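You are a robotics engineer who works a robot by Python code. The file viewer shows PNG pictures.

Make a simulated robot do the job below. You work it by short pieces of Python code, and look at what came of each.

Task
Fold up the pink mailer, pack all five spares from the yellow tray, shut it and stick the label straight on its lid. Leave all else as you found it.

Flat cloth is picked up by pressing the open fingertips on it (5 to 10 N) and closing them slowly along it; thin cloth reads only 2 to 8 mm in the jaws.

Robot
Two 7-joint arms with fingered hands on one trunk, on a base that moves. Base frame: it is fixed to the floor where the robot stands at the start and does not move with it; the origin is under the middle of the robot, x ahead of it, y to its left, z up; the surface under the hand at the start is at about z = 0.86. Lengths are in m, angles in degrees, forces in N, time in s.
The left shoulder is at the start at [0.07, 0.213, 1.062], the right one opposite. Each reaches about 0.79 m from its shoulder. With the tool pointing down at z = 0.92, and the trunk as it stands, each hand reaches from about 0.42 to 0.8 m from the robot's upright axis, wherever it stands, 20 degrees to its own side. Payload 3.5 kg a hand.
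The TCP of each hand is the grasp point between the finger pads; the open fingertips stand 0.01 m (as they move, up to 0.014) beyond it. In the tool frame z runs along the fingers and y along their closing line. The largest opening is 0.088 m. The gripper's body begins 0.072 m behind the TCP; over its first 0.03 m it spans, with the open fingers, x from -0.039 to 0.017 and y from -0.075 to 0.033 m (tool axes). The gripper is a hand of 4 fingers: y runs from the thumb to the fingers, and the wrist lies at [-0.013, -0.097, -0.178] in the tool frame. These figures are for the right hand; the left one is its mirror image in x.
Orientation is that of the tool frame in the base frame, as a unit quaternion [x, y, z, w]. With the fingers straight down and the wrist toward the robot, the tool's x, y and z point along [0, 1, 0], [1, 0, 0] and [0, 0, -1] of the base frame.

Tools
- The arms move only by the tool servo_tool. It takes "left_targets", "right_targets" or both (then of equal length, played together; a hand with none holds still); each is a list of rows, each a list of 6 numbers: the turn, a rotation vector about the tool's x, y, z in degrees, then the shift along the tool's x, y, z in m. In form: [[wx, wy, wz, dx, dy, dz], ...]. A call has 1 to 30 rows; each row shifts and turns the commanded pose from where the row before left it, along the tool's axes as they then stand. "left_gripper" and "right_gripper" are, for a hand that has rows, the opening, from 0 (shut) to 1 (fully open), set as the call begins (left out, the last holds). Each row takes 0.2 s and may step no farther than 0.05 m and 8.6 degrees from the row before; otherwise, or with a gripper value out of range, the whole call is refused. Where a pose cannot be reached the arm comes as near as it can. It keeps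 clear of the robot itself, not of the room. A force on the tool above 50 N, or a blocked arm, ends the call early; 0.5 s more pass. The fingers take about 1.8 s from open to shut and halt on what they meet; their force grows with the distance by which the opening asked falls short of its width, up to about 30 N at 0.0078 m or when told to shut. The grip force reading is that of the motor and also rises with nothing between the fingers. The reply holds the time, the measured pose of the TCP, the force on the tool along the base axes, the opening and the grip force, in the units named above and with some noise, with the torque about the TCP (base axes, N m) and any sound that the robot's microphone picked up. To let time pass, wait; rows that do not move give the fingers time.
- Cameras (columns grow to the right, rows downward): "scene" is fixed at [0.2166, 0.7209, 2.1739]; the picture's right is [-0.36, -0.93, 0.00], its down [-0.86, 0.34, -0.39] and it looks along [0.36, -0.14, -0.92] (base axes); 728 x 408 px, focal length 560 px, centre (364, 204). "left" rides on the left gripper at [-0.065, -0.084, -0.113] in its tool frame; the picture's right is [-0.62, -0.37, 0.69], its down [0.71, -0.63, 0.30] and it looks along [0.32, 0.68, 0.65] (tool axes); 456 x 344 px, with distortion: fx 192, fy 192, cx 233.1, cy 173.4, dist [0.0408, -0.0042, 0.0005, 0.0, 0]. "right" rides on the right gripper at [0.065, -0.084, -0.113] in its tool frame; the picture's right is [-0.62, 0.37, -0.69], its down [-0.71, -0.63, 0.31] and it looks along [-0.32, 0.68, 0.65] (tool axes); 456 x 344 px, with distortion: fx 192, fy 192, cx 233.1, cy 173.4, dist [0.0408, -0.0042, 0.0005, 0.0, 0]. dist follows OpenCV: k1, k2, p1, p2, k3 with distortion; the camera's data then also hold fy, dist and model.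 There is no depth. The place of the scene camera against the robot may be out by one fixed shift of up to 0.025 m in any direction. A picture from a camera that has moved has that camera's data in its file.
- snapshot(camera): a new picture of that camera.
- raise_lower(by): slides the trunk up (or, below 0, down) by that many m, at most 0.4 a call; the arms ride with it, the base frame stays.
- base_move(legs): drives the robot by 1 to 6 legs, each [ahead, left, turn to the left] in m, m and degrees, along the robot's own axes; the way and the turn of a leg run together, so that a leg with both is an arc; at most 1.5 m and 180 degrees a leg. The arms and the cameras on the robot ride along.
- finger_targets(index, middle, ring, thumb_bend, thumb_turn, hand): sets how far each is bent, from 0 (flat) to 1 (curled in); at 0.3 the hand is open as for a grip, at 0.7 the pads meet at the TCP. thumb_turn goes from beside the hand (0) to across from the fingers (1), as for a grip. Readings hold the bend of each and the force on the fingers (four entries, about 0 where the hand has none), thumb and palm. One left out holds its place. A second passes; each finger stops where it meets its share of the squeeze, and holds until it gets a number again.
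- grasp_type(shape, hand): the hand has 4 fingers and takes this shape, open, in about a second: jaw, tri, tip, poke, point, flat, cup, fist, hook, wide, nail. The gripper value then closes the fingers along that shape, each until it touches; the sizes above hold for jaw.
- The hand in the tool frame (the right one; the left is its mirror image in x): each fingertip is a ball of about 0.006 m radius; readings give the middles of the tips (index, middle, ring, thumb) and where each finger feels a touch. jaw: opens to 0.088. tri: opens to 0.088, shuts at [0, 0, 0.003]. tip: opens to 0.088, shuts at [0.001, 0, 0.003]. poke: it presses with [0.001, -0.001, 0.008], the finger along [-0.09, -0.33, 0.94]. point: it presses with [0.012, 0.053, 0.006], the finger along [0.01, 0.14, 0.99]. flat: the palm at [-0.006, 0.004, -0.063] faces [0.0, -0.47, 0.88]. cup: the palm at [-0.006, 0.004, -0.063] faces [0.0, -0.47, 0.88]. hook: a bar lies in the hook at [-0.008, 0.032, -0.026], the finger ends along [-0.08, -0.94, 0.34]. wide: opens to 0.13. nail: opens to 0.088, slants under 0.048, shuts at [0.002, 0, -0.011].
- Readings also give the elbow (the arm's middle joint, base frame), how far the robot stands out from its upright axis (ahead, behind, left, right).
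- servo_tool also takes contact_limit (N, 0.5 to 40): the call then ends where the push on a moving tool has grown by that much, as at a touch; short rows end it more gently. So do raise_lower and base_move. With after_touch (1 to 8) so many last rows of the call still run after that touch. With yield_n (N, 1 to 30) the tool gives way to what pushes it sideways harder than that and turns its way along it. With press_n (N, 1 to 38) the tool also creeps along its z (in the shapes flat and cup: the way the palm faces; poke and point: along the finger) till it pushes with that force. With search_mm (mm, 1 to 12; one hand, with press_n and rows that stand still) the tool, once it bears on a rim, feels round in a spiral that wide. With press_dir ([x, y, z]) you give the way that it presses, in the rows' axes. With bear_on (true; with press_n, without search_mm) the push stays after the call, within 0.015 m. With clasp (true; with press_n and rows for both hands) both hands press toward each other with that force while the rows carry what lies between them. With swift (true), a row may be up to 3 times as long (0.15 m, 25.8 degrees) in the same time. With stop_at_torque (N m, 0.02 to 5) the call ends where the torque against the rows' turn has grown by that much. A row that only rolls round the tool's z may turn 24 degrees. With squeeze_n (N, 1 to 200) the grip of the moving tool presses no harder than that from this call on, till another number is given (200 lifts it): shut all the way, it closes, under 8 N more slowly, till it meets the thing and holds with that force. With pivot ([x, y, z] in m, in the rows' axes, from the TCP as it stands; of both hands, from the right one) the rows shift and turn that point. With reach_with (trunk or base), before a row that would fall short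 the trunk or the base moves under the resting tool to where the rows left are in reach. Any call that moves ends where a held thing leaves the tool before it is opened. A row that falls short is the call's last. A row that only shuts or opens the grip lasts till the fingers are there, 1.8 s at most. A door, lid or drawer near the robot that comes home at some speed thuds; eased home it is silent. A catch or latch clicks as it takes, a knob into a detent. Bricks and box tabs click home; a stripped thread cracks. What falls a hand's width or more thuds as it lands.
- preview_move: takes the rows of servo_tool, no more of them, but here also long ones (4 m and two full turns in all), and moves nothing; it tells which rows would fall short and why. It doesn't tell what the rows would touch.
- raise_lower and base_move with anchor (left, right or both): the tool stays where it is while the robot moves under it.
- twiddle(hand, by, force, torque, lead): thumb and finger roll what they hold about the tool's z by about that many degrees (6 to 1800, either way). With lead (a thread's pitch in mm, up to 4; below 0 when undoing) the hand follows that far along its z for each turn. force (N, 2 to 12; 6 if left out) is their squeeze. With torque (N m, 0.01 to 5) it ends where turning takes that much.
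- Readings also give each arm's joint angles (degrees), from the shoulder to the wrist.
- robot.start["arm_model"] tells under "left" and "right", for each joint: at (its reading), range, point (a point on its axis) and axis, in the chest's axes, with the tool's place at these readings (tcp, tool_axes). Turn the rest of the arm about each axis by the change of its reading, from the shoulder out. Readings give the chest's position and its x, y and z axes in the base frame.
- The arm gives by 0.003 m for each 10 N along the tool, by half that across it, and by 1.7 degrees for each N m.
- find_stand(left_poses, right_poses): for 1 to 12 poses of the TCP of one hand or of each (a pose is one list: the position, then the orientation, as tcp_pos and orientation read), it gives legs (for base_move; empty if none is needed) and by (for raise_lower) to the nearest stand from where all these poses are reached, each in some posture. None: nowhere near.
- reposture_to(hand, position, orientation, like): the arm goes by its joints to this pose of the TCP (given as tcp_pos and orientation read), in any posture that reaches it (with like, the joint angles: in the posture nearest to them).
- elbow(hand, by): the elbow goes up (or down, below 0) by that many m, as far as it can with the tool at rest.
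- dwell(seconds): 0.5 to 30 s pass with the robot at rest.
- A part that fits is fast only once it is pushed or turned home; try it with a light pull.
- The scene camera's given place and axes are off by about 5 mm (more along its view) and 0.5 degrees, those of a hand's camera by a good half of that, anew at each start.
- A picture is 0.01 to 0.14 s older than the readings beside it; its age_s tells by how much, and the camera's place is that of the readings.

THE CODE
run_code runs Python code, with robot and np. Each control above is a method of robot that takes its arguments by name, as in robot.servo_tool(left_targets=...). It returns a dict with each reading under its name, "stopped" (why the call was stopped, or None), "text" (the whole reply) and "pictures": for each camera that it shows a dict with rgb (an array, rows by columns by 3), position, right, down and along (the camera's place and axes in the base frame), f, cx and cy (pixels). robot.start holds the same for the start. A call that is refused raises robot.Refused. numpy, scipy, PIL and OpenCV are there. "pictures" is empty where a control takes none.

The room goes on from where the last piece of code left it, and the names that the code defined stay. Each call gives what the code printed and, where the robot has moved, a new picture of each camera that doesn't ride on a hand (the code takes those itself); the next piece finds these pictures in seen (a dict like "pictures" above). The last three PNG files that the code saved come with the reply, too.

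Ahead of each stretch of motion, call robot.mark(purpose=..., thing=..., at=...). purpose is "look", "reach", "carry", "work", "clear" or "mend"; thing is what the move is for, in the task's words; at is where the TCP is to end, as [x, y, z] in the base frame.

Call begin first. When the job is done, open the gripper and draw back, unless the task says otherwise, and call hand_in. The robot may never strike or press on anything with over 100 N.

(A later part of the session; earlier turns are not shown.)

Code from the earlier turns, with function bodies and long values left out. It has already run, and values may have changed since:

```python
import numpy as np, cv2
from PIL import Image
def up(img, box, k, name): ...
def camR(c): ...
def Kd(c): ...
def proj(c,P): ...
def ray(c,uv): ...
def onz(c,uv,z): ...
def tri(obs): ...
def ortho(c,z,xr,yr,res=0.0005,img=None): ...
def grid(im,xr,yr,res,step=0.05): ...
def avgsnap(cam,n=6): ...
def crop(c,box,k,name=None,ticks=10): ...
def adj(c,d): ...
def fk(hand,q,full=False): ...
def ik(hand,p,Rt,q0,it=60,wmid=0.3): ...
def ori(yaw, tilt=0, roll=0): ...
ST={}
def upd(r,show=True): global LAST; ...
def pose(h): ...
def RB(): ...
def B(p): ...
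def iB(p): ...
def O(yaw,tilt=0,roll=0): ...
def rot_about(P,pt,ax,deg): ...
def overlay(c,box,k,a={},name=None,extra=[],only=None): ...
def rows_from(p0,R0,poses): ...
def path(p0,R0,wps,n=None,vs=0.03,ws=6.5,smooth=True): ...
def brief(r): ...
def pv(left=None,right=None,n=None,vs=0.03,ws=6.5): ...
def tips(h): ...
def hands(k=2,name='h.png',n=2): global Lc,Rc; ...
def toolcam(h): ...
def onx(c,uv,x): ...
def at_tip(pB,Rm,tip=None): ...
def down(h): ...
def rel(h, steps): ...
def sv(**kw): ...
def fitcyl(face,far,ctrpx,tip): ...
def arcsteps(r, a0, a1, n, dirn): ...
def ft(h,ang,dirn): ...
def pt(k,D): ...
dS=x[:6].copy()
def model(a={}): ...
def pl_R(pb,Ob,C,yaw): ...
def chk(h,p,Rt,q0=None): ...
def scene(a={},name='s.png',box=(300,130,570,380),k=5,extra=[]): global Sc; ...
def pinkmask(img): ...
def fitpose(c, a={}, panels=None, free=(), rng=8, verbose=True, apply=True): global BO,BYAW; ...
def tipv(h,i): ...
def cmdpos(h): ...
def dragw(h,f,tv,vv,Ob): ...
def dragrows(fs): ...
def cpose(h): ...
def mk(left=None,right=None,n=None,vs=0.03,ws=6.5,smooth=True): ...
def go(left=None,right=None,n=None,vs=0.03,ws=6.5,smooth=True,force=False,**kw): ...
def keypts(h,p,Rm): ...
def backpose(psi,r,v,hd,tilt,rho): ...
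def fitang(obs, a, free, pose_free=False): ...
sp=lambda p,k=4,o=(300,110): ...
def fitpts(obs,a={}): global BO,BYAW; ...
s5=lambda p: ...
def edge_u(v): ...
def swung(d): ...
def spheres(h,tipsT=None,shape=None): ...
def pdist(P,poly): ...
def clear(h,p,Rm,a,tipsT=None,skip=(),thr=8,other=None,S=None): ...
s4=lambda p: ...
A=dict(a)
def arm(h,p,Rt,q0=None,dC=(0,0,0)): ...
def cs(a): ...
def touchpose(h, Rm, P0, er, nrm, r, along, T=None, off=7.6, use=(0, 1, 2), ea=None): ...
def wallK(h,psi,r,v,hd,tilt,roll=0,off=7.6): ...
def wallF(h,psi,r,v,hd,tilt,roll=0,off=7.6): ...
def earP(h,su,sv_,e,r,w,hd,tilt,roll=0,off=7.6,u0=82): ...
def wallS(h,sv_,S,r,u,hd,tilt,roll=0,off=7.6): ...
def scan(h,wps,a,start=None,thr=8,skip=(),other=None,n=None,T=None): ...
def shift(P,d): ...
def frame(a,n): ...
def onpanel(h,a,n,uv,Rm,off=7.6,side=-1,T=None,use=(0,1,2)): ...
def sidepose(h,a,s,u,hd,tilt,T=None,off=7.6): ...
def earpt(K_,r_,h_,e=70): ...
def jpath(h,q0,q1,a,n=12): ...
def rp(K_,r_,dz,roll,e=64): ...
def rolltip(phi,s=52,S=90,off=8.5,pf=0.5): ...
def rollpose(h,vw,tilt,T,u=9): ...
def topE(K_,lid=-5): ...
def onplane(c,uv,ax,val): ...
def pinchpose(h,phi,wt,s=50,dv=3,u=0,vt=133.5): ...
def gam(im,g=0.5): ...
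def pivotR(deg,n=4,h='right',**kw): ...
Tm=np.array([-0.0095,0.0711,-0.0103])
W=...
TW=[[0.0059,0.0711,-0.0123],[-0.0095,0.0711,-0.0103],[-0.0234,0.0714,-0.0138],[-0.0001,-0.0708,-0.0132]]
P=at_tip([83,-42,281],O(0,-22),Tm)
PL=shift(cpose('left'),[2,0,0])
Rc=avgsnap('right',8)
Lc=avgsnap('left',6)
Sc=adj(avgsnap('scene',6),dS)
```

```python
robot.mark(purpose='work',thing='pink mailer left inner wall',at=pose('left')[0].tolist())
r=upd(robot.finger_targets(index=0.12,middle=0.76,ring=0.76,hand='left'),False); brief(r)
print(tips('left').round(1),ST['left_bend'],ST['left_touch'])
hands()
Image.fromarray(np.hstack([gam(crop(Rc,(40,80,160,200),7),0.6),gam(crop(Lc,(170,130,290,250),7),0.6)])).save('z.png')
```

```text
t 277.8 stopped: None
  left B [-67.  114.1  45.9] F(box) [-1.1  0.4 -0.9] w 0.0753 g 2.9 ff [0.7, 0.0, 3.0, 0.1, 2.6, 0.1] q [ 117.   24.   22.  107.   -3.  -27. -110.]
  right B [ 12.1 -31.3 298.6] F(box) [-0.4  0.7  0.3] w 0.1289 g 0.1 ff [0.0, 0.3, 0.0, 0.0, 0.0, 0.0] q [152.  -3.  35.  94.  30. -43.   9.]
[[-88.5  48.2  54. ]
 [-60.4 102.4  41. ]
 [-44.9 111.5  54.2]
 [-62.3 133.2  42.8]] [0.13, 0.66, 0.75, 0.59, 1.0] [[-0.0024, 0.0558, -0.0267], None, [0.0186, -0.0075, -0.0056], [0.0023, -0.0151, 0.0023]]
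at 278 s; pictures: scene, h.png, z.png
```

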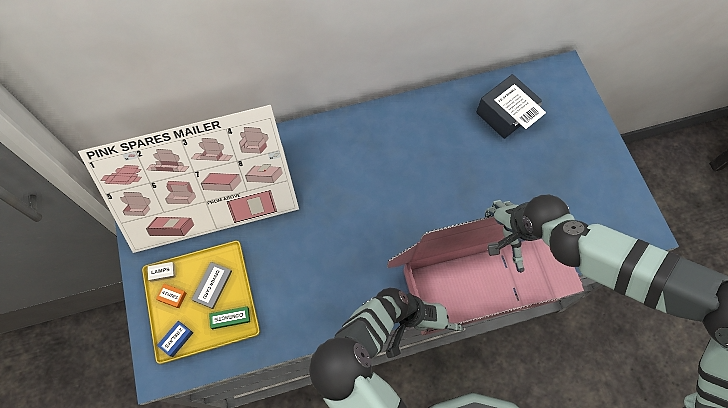

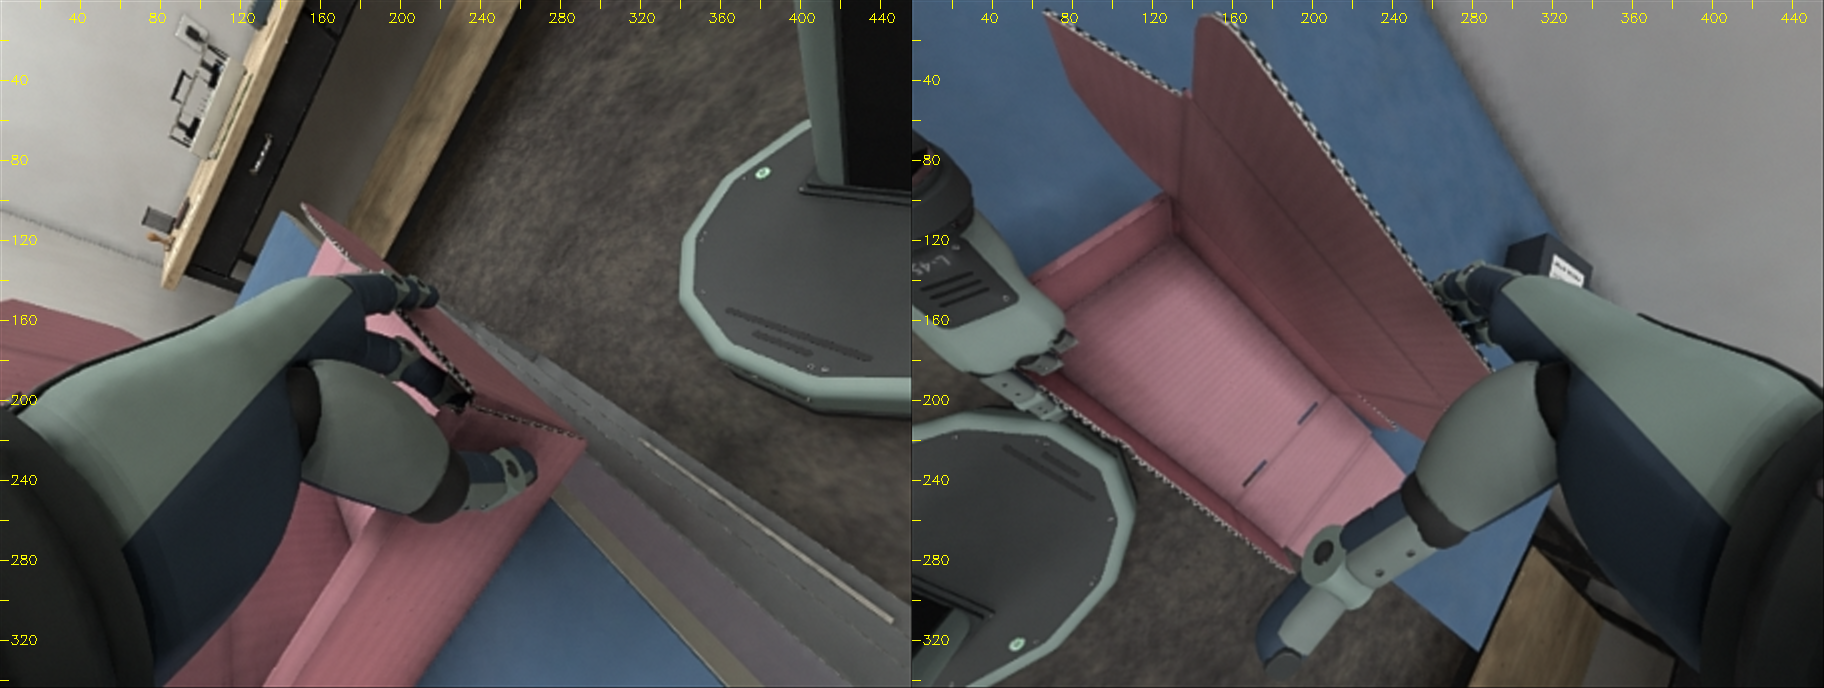

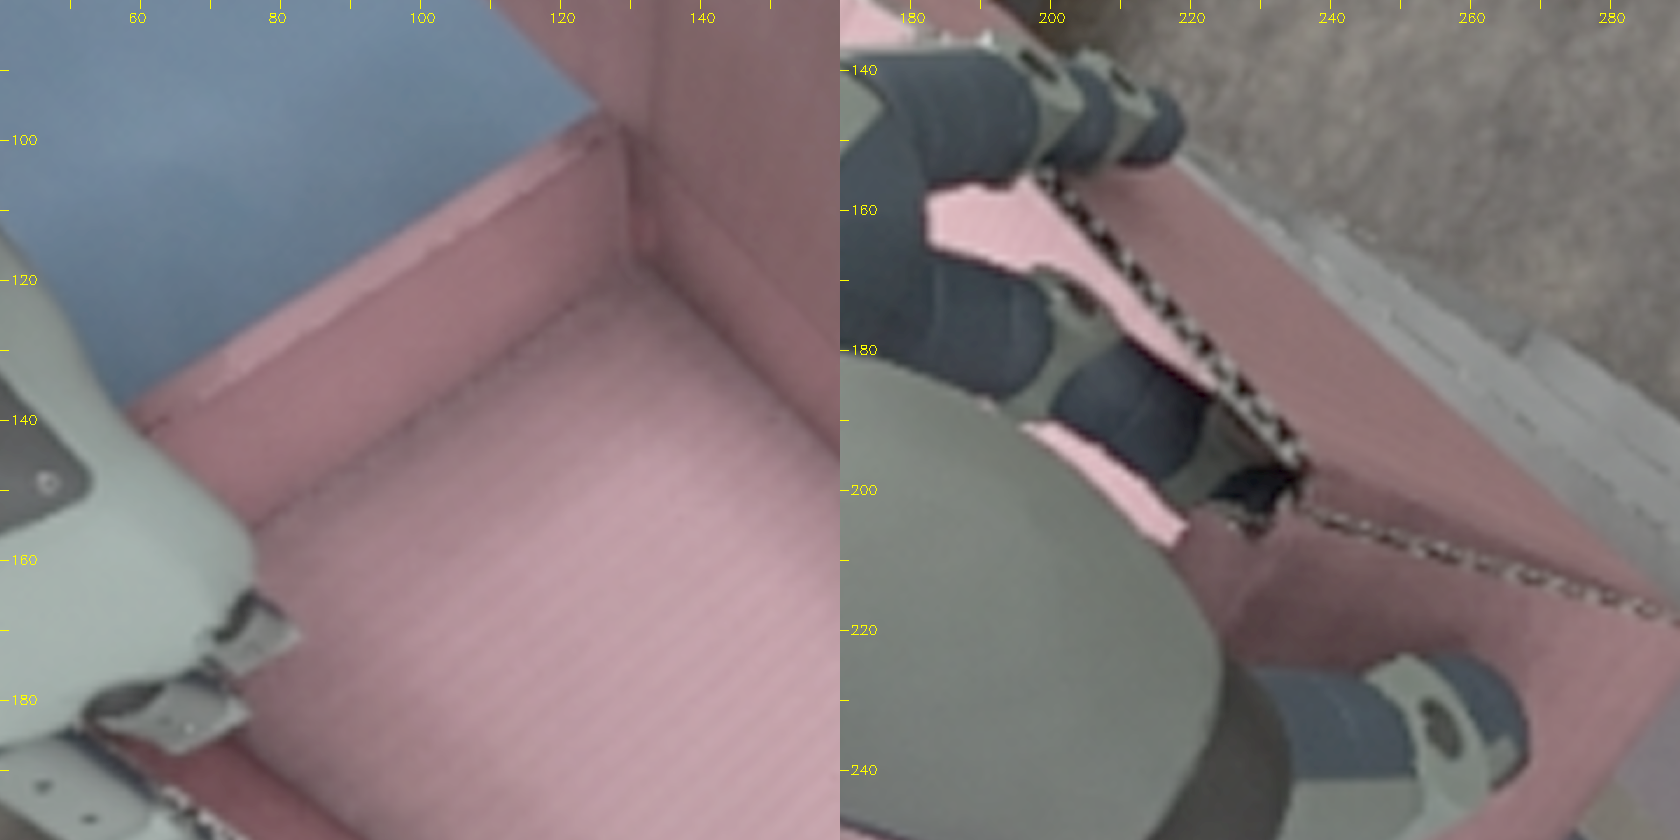

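```python
r=upd(robot.finger_targets(middle=0.8,ring=0.82,thumb_bend=0.66,hand='left'),False); brief(r)
print(tips('left').round(1),ST['left_bend'],ST['left_touch'])
hands()
Image.fromarray(np.hstack([gam(crop(Rc,(40,80,160,200),7),0.6),gam(crop(Lc,(170,130,290,250),7),0.6)])).save('z.png')
```

```text
t 278.7 stopped: None
  left B [-67.1 114.   46.1] F(box) [ 0.1  0.4 -1.5] w 0.0754 g 10.1 ff [0.0, 3.7, 6.3, 0.0, 9.9, 0.0] q [ 117.   24.   22.  107.   -3.  -27. -110.]
  right B [ 12.2 -31.3 298.5] F(box) [0.5 0.1 0. ] w 0.1289 g 0.0 ff [0.1, 0.4, 0.0, 0.0, 0.0, 0.0] q [152.  -3.  35.  94.  30. -43.   9.]
[[-87.8  47.9  53.5]
 [-58.8 114.2  50.6]
 [-44.8 116.4  56.5]
 [-63.4 133.9  42.3]] [0.13, 0.75, 0.77, 0.64, 1.0] [None, [0.005, -0.0076, 0.0003], [0.0185, -0.0098, -0.0068], [0.0011, -0.0164, 0.0041]]
at 279 s; pictures: scene, h.png, z.png
```

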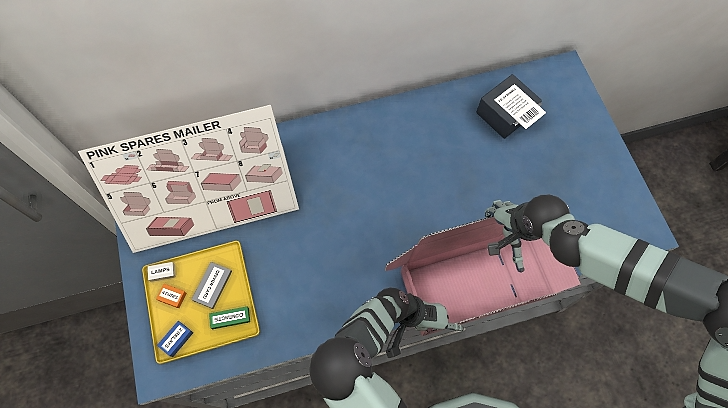

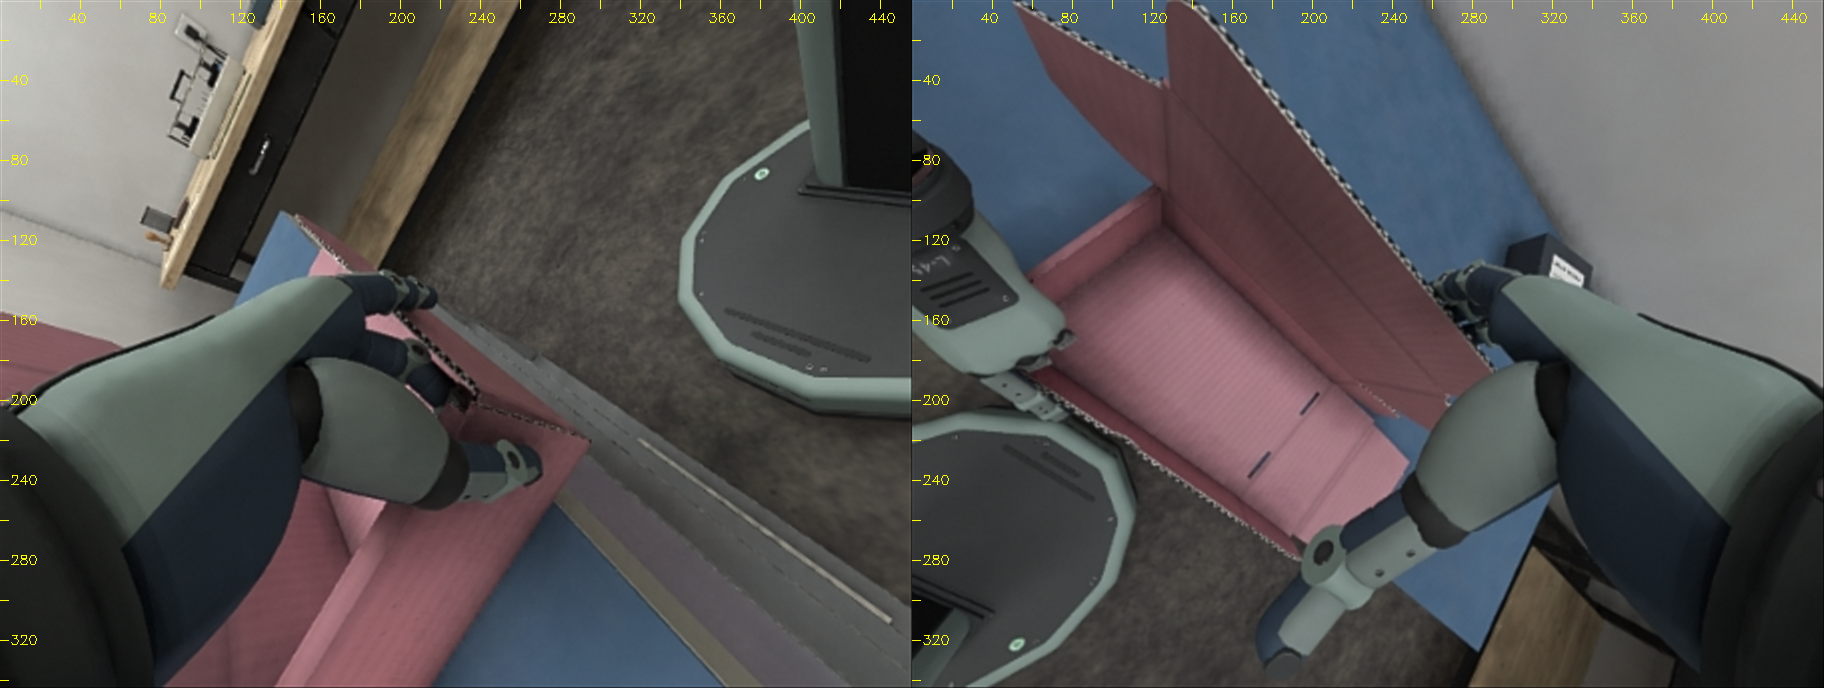

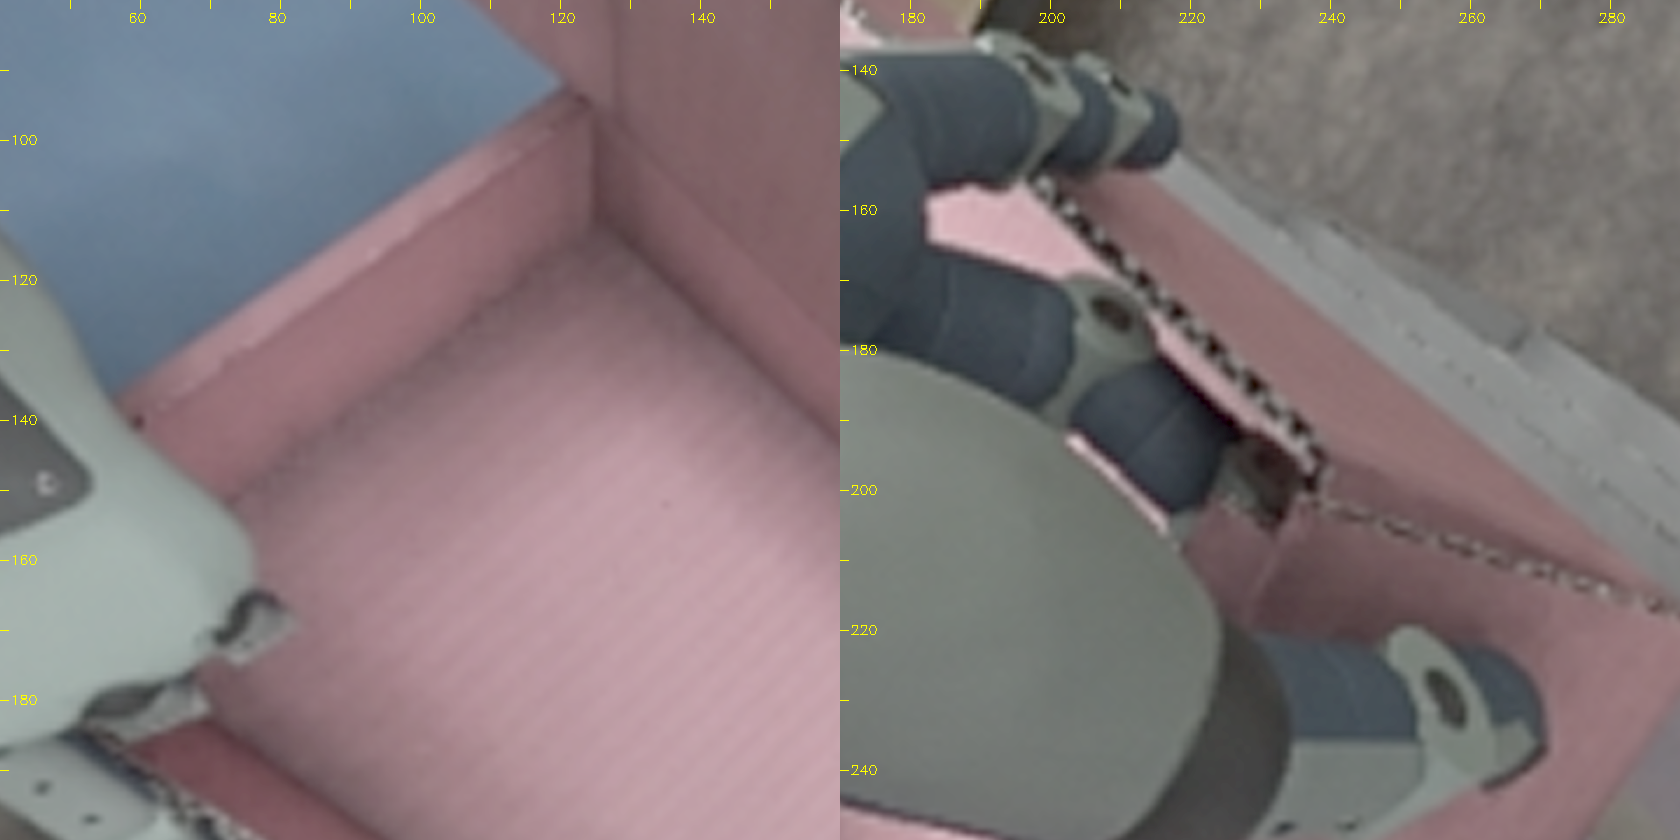

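```python
Rc=avgsnap('right',8); Lc=avgsnap('left',6); Sc=adj(avgsnap('scene',6),dS)
A.update(K=90,lid=3,F=88,SL=90,pL=85,IL=95)
for uv in [(203.5,196.5),(194,207.5),(179,226),(168.5,238.5),(248.5,230)]: print('R',uv,onplane(Rc,uv,2,0).round(1))
Image.fromarray(crop(Rc,(40,70,260,290),5)).save('z.png')
a=fitpose(Sc,A,panels=['SR','pR','IR','T','dL','SL'],free=('lid',),apply=True)
overlay(Sc,(380,180,600,350),6,a,name='s.png')
Image.fromarray(overlay(Rc,(40,70,260,290),5,a)).save('o.png')
print(tips('left').round(1))
print(LAST['text'][-600:])
```

```text
R (203.5, 196.5) [  72.2 -112.8    0. ]
R (194, 207.5) [  38.5 -113.3    0. ]
R (179, 226) [ -12.5 -115.8    0. ]
R (168.5, 238.5) [ -44.7 -116.8    0. ]
R (248.5, 230) [  95.2 -272.2    0. ]
fit [38.5 -1.7  7.6 11.7] n 72 med 0.7
BO [0.4511 0.3666 0.863 ] yaw -0.04
[[-119.2   60.8   53.5]
 [ -81.7  122.6   50.6]
 [ -67.6  122.9   56.5]
 [ -83.6  142.7   42.3]]
shape: wide
right_bend: [0.13, 0.15, 0.12, 0.0, 1.0]
right_finger forces: [0.1, 0.4, 0.0, 0.0, 0.0, 0.0]
right_fingertips: [[0.0059, 0.0711, -0.0123], [-0.009, 0.0706, -0.0118], [-0.0234, 0.0714, -0.0138], [-0.0002, -0.0706, -0.0128]]
right_joint angles: [152.4, -2.6, 34.6, 94.5, 30.4, -43.4, 8.6]
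right_elbow: [0.1528, 0.2148, 1.4823]
trunk travel left (down, up): [-0.797, 0.043]
robot x, y, heading: [-0.0549, 0.4206, -5.3]
stands out: [0.57, 0.265, 0.394, 0.273]
chest position: [-0.0515, 0.4192, 1.2309]
chest axes: [[0.9955, -0.0945, -0.0033], [0.0945, 0.9955, -0.0008], [0.0034, 0.0004, 1.0]]
at 279 s; pictures: z.png, s.png, o.png
```

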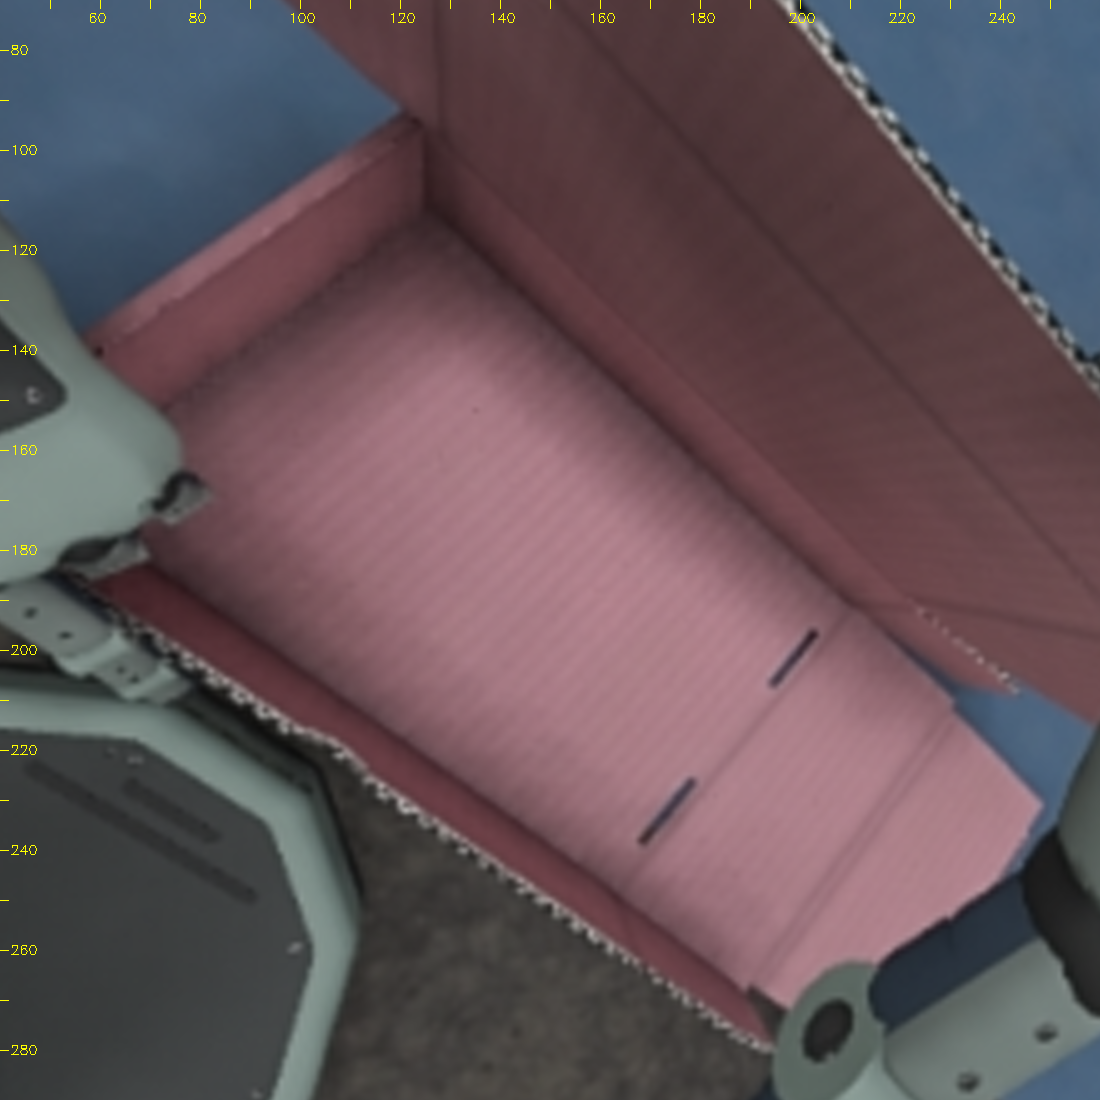

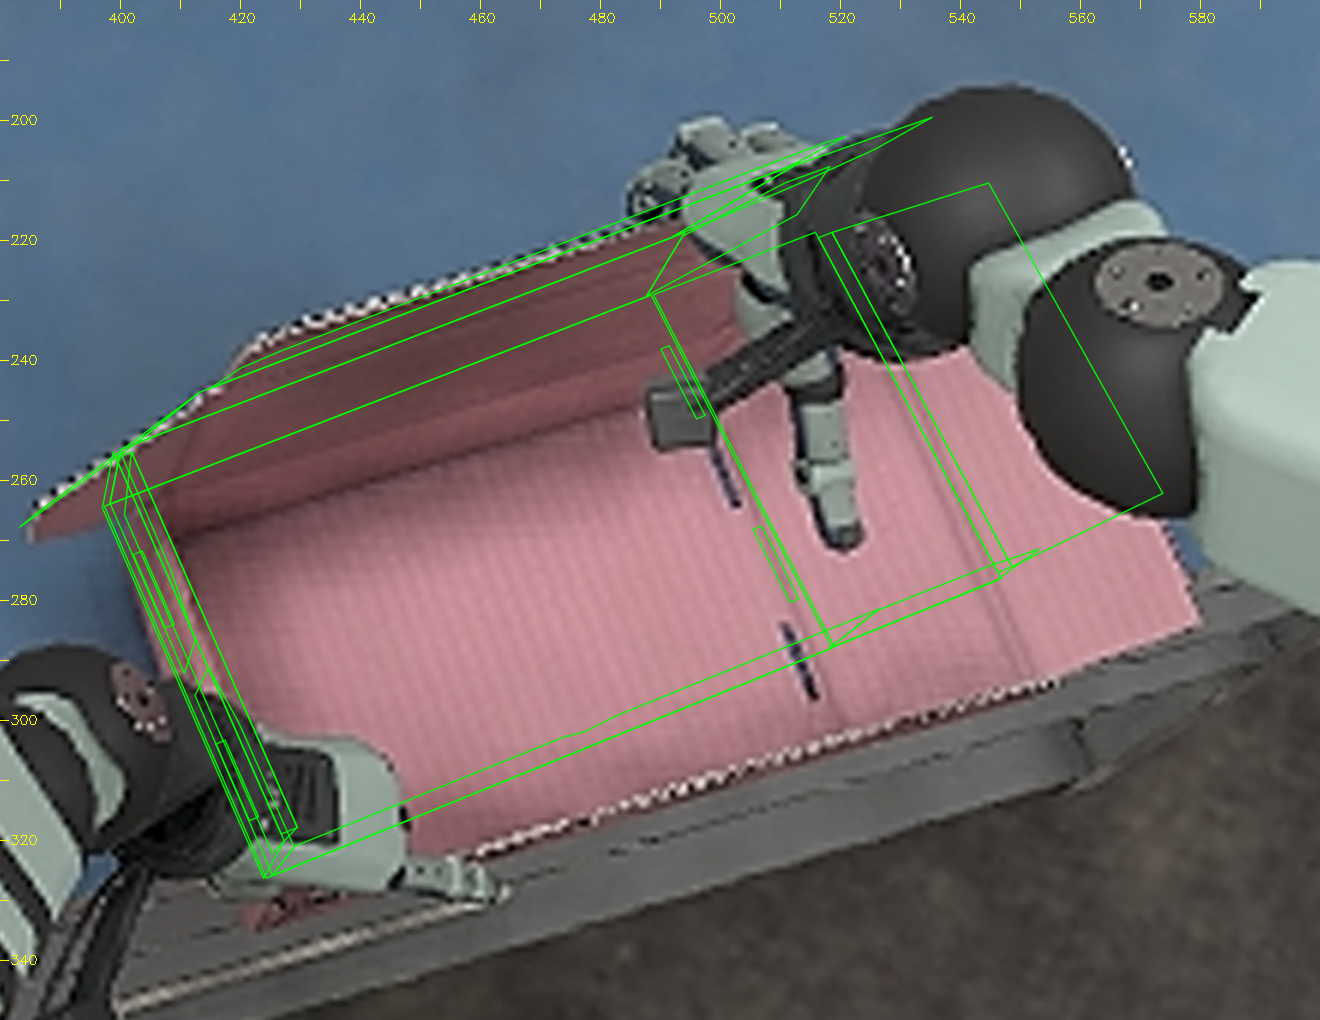

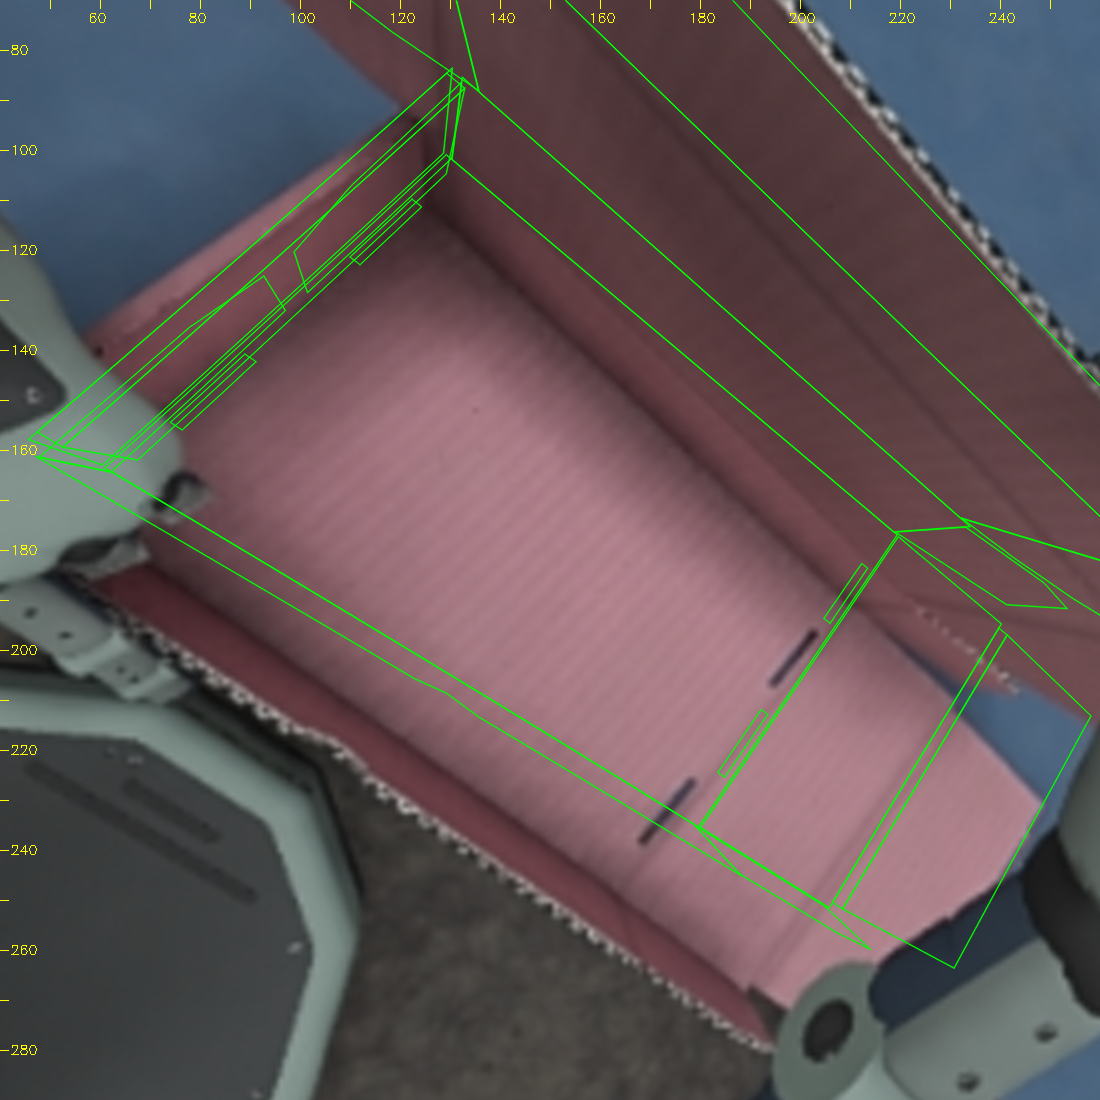

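```python
BO=np.array([0.4126,0.3683,0.863]); BYAW=-7.6
fitpts([(Sc,(25.5,-120,0),(503,264.5)),(Sc,(-25.5,-120,0),(511,284)),(Sc,(-58.4,-120,0),(516,296.5)),(Sc,(-74,-281.8,0),(580,283.5)),(Sc,(-81.2,127,0),(421.5,335)),
 (Rc,(58.4,-120,0),(203.5,196.5)),(Rc,(25.5,-120,0),(194,207.5)),(Rc,(-25.5,-120,0),(179,226)),(Rc,(-58.4,-120,0),(168.5,238.5)),(Rc,(74,-281.8,0),(248.5,230)),(Rc,(78.5,118.4,3),(124.5,112))])
A['lid']=4
overlay(Sc,(380,180,600,350),6,A,name='s.png')
Image.fromarray(np.hstack([gam(overlay(Rc,(50,80,150,180),8,A),0.7),gam(crop(Rc,(50,80,150,180),8),0.7)])).save('o.png')
print(tips('left').round(1),edge_u(120),edge_u(-120))
p,Rm=pose('left'); print([iB(p+Rm@np.array(t)).round(1) for t in ST['left_touch'] if t])
print('spine inner edge by R',onplane(Rc,(122.5,96.5),2,77).round(1),onplane(Rc,(64,138),2,77).round(1),'outer',onplane(Rc,(119.5,92),2,77).round(1),onplane(Rc,(58,136),2,77).round(1))
```

```text
BO [0.4213 0.3722 0.863 ] -4.9649597658908835 res [-0.2 -0.  -0.3 -0.1 -0.   0.2  0.2  0.3  0.5  0.8 -0.3 -0.1  0.3 -0.1  0.3 -0.1  0.3  0.2  0.1  0.3  0.4 -0.8]
[[-93.8  47.3  53.5]
 [-61.7 112.2  50.6]
 [-47.7 113.7  56.5]
 [-65.3 132.   42.3]] -51.14558236651922 -53.38681880564333
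[array([-63.2, 118.4,  45.9]), array([-49.6, 116.9,  53. ]), array([-64.8, 128. ,  42.3])]
spine inner edge by R [ 74.7 121.3  77. ] [-28.  121.8  77. ] outer [ 76.7 128.6  77. ] [-30.6 127.8  77. ]
at 279 s; pictures: s.png, o.png
```

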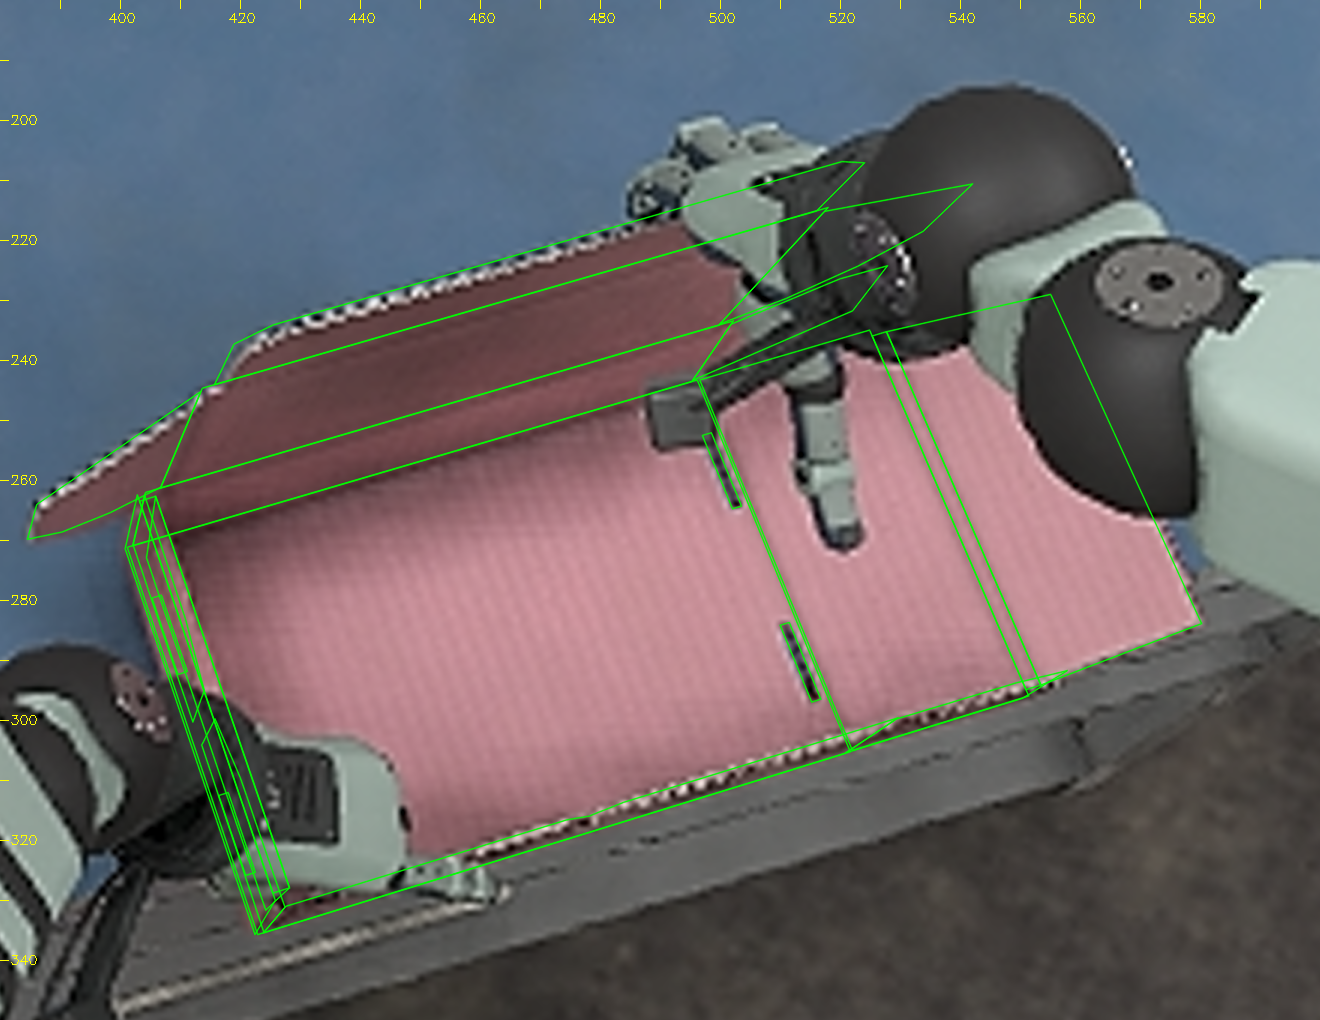

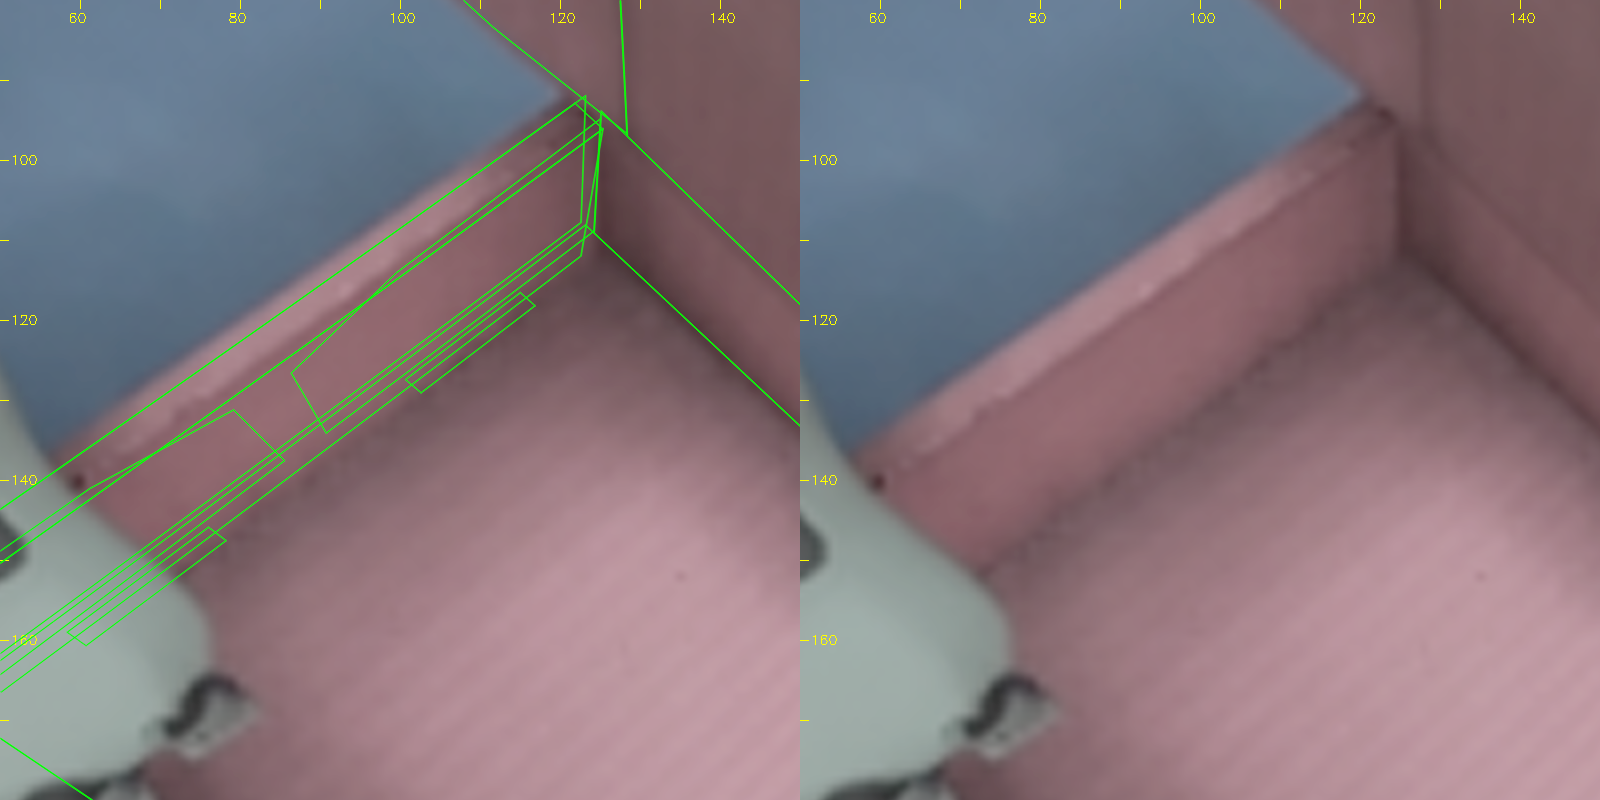

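```python
Tm=np.array([-0.0095,0.0711,-0.0103])
print(tips('right').round(1))
W=[at_tip([82,-42,314],O(0,-22),Tm),at_tip([40,-20,318],O(10,-22),Tm),at_tip([8,80,200],O(45,-27),Tm),at_tip([10,121.5,110],O(62,-30),Tm),at_tip([10,121.5,92],O(62,-30),Tm)]
scan('right',W,dict(A,lid=2),thr=10,other=('left',*pose('left')),T=TW)
pv(right=W)
for P in W:
    q,e,er,mg,PP=arm('right',*P); print(np.round(q),round(e,4),np.round(PP[3]),np.round(PP[-2]))
P=W[-1]; print(iB(P[0]+np.array(TW)@P[1].T).round(1))
```

```text
[[ 73.3 -33.9 283.3]
 [ 71.9 -48.8 283. ]
 [ 72.7 -63.3 284.6]
 [-58.1 -33.8 336.8]]
   r 0 {'T:f0': 1, 'T:f1': -1, 'T:f2': 2}
   r 12 {'hand:f0/wrist': 23}
   r 13 {'hand:f0/wrist': 17}
   r 14 {'hand:f0/wrist': 12}
   r 15 {'hand:f0/wrist': 8}
   r 16 {'SL:f1': 9, 'pL:f1': 8, 'IL:f1': 8, 'hand:palm/wrist': 7}
rows 13
every row is in reach
right fingertips at the last pose, as now bent (base frame): [[0.431, 0.502, 0.957], [0.442, 0.493, 0.956], [0.455, 0.487, 0.958], [0.368, 0.396, 1.028]]
[147.   0.  46.  84.  50. -46.  -7.] 0.0 [-232. -192.  605.] [-11. -45. 532.]
[150.   6.  53.  93.  53. -43. -11.] 0.0 [-244. -216.  614.] [-51. -39. 536.]
[136.  -4.  53.  93.  40. -36. -33.] 0.0 [-192. -169.  565.] [-42.  26. 426.]
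[121. -14.  49.  79.  39. -34. -51.] 0.0 [-159. -120.  499.] [-16.  66. 339.]
[119. -14.  49.  79.  39. -32. -52.] 0.0 [-153. -119.  486.] [-16.  66. 321.]
[[ -3.1 129.6  93.7]
 [ 10.  121.5  92. ]
 [ 23.2 116.7  94.9]
 [-55.3  18.7 165.5]]
at 279 s; pictures: scene
```

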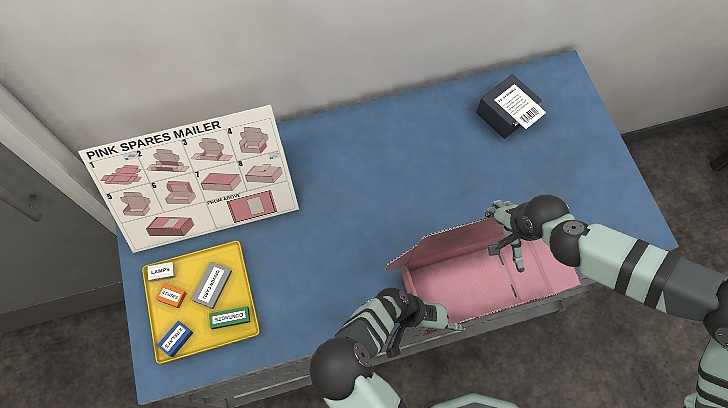

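```python
W=[at_tip([82,-45,314],O(0,-22),Tm),at_tip([40,-20,318],O(10,-22),Tm),at_tip([22,70,190],O(48,-20),Tm),at_tip([30,119,110],O(65,-18),Tm),at_tip([30,121.5,93],O(65,-18),Tm)]
scan('right',W,dict(A,lid=2),thr=14,other=('left',*pose('left')),T=TW)
P=W[-1]; print(iB(P[0]+np.array(TW)@P[1].T).round(1))
c=[clear('right',*P,dict(A,lid=2),tipsT=TW,thr=12,other=('left',*pose('left'))) for P in W[2:]]
ok=all(v>=15 for d in c for k,v in d.items() if k.startswith('hand'))
print(ok)
if ok:
    robot.mark(purpose='reach',thing='pink mailer left side wall top',at=W[-1][0].tolist())
    go(right=W); print(tips('right').round(1)); hands()
```

```text
r 0 {'T:f0': 0, 'T:f1': -2, 'T:f2': 1}
   r 1 {'T:f0': 13, 'T:f1': 11}
   r 16 {'hand:f0/wrist': 28}
   r 17 {'SL:f0': 12, 'SL:f1': 10, 'pL:f0': 12, 'pL:f1': 9, 'pL:f2': 12, 'IL:f0': 13, 'IL:f1': 9, 'IL:f2': 12, 'hand:palm/wrist': 27}
[[ 16.3 128.6  94.9]
 [ 30.  121.5  93. ]
 [ 43.2 116.9  96.2]
 [-35.2   4.  139.6]]
True
t 281.9 stopped: None
  left B [-70.  112.6  46.1] F(box) [ 0.  -0.5 -0.5] w 0.0748 g 8.8 ff [0.0, 5.4, 4.2, 0.0, 8.8, 0.0] q [ 117.   24.   22.  107.   -3.  -26. -110.]
  right B [ -7.9  62.2 105. ] F(box) [0.1 0.2 0.8] w 0.1289 g 0.1 ff [0.1, 0.0, 0.0, 0.0, 0.0, 0.0] q [126. -14.  30.  89.   5. -21. -41.]
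  > right joints allow a turn about the tool's z of: [20.0, -70.0]
[[ 17.1 129.4  95. ]
 [ 30.3 122.5  94.7]
 [ 43.9 117.7  96.4]
 [-34.5   4.7 138.7]]
at 282 s; pictures: scene, h.png
```

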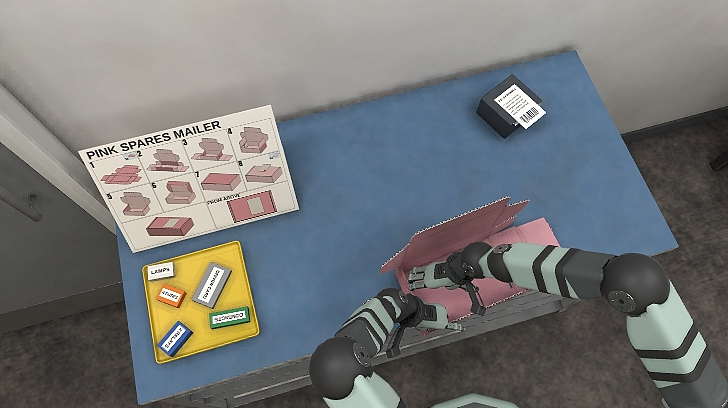

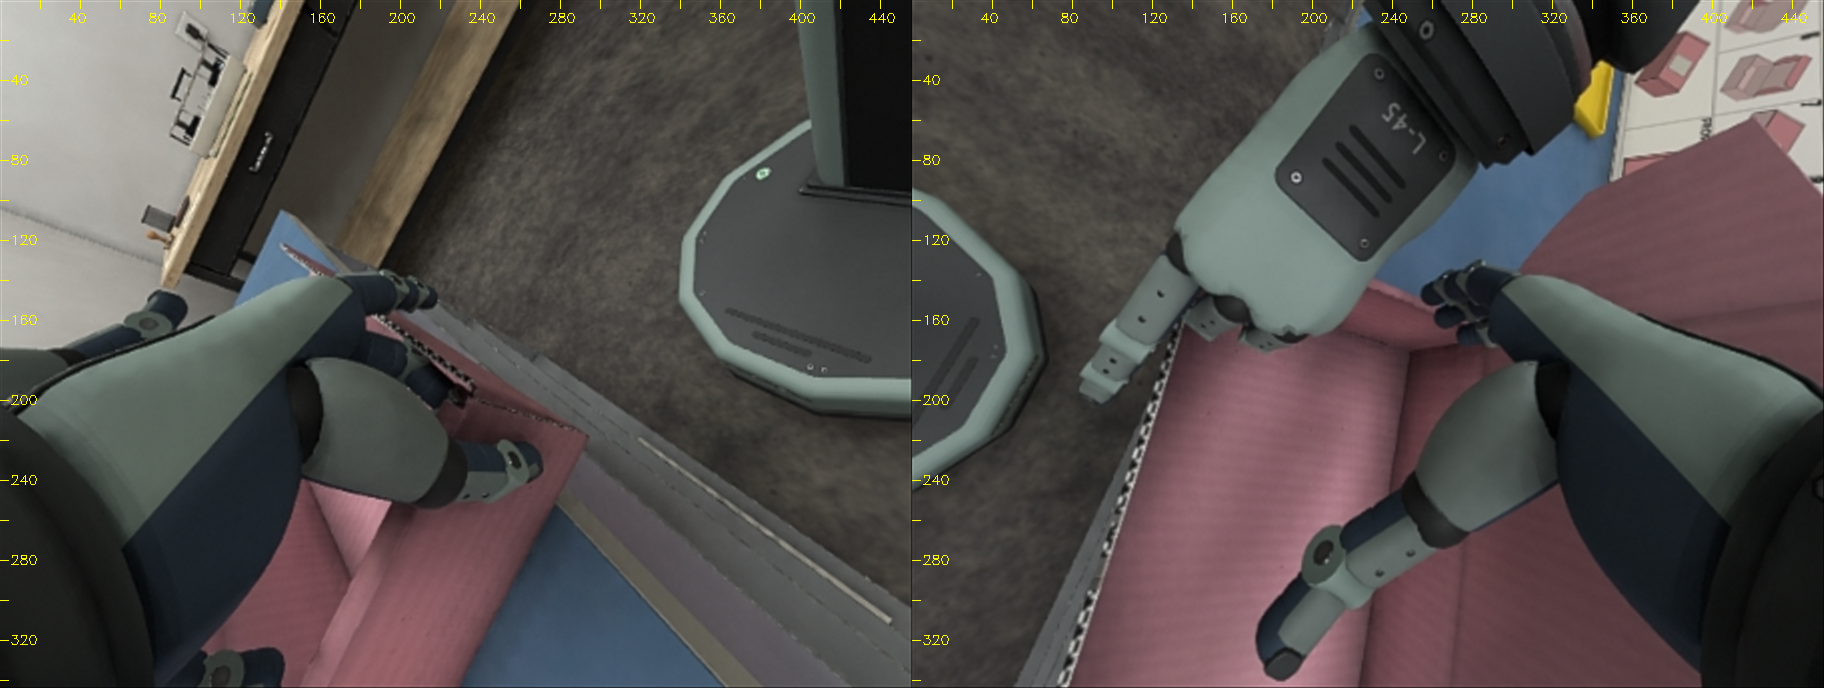

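```python
Rc=avgsnap('right',8); Lc=avgsnap('left',6); Sc=adj(avgsnap('scene',6),dS)
Image.fromarray(crop(Sc,(370,180,600,350),6)).save('s.png')
Image.fromarray(np.hstack([gam(crop(Rc,(210,110,320,220),8),0.7),gam(crop(Lc,(100,234,210,344),8),0.7)])).save('o.png')
```

```text
at 282 s; pictures: s.png, o.png
```

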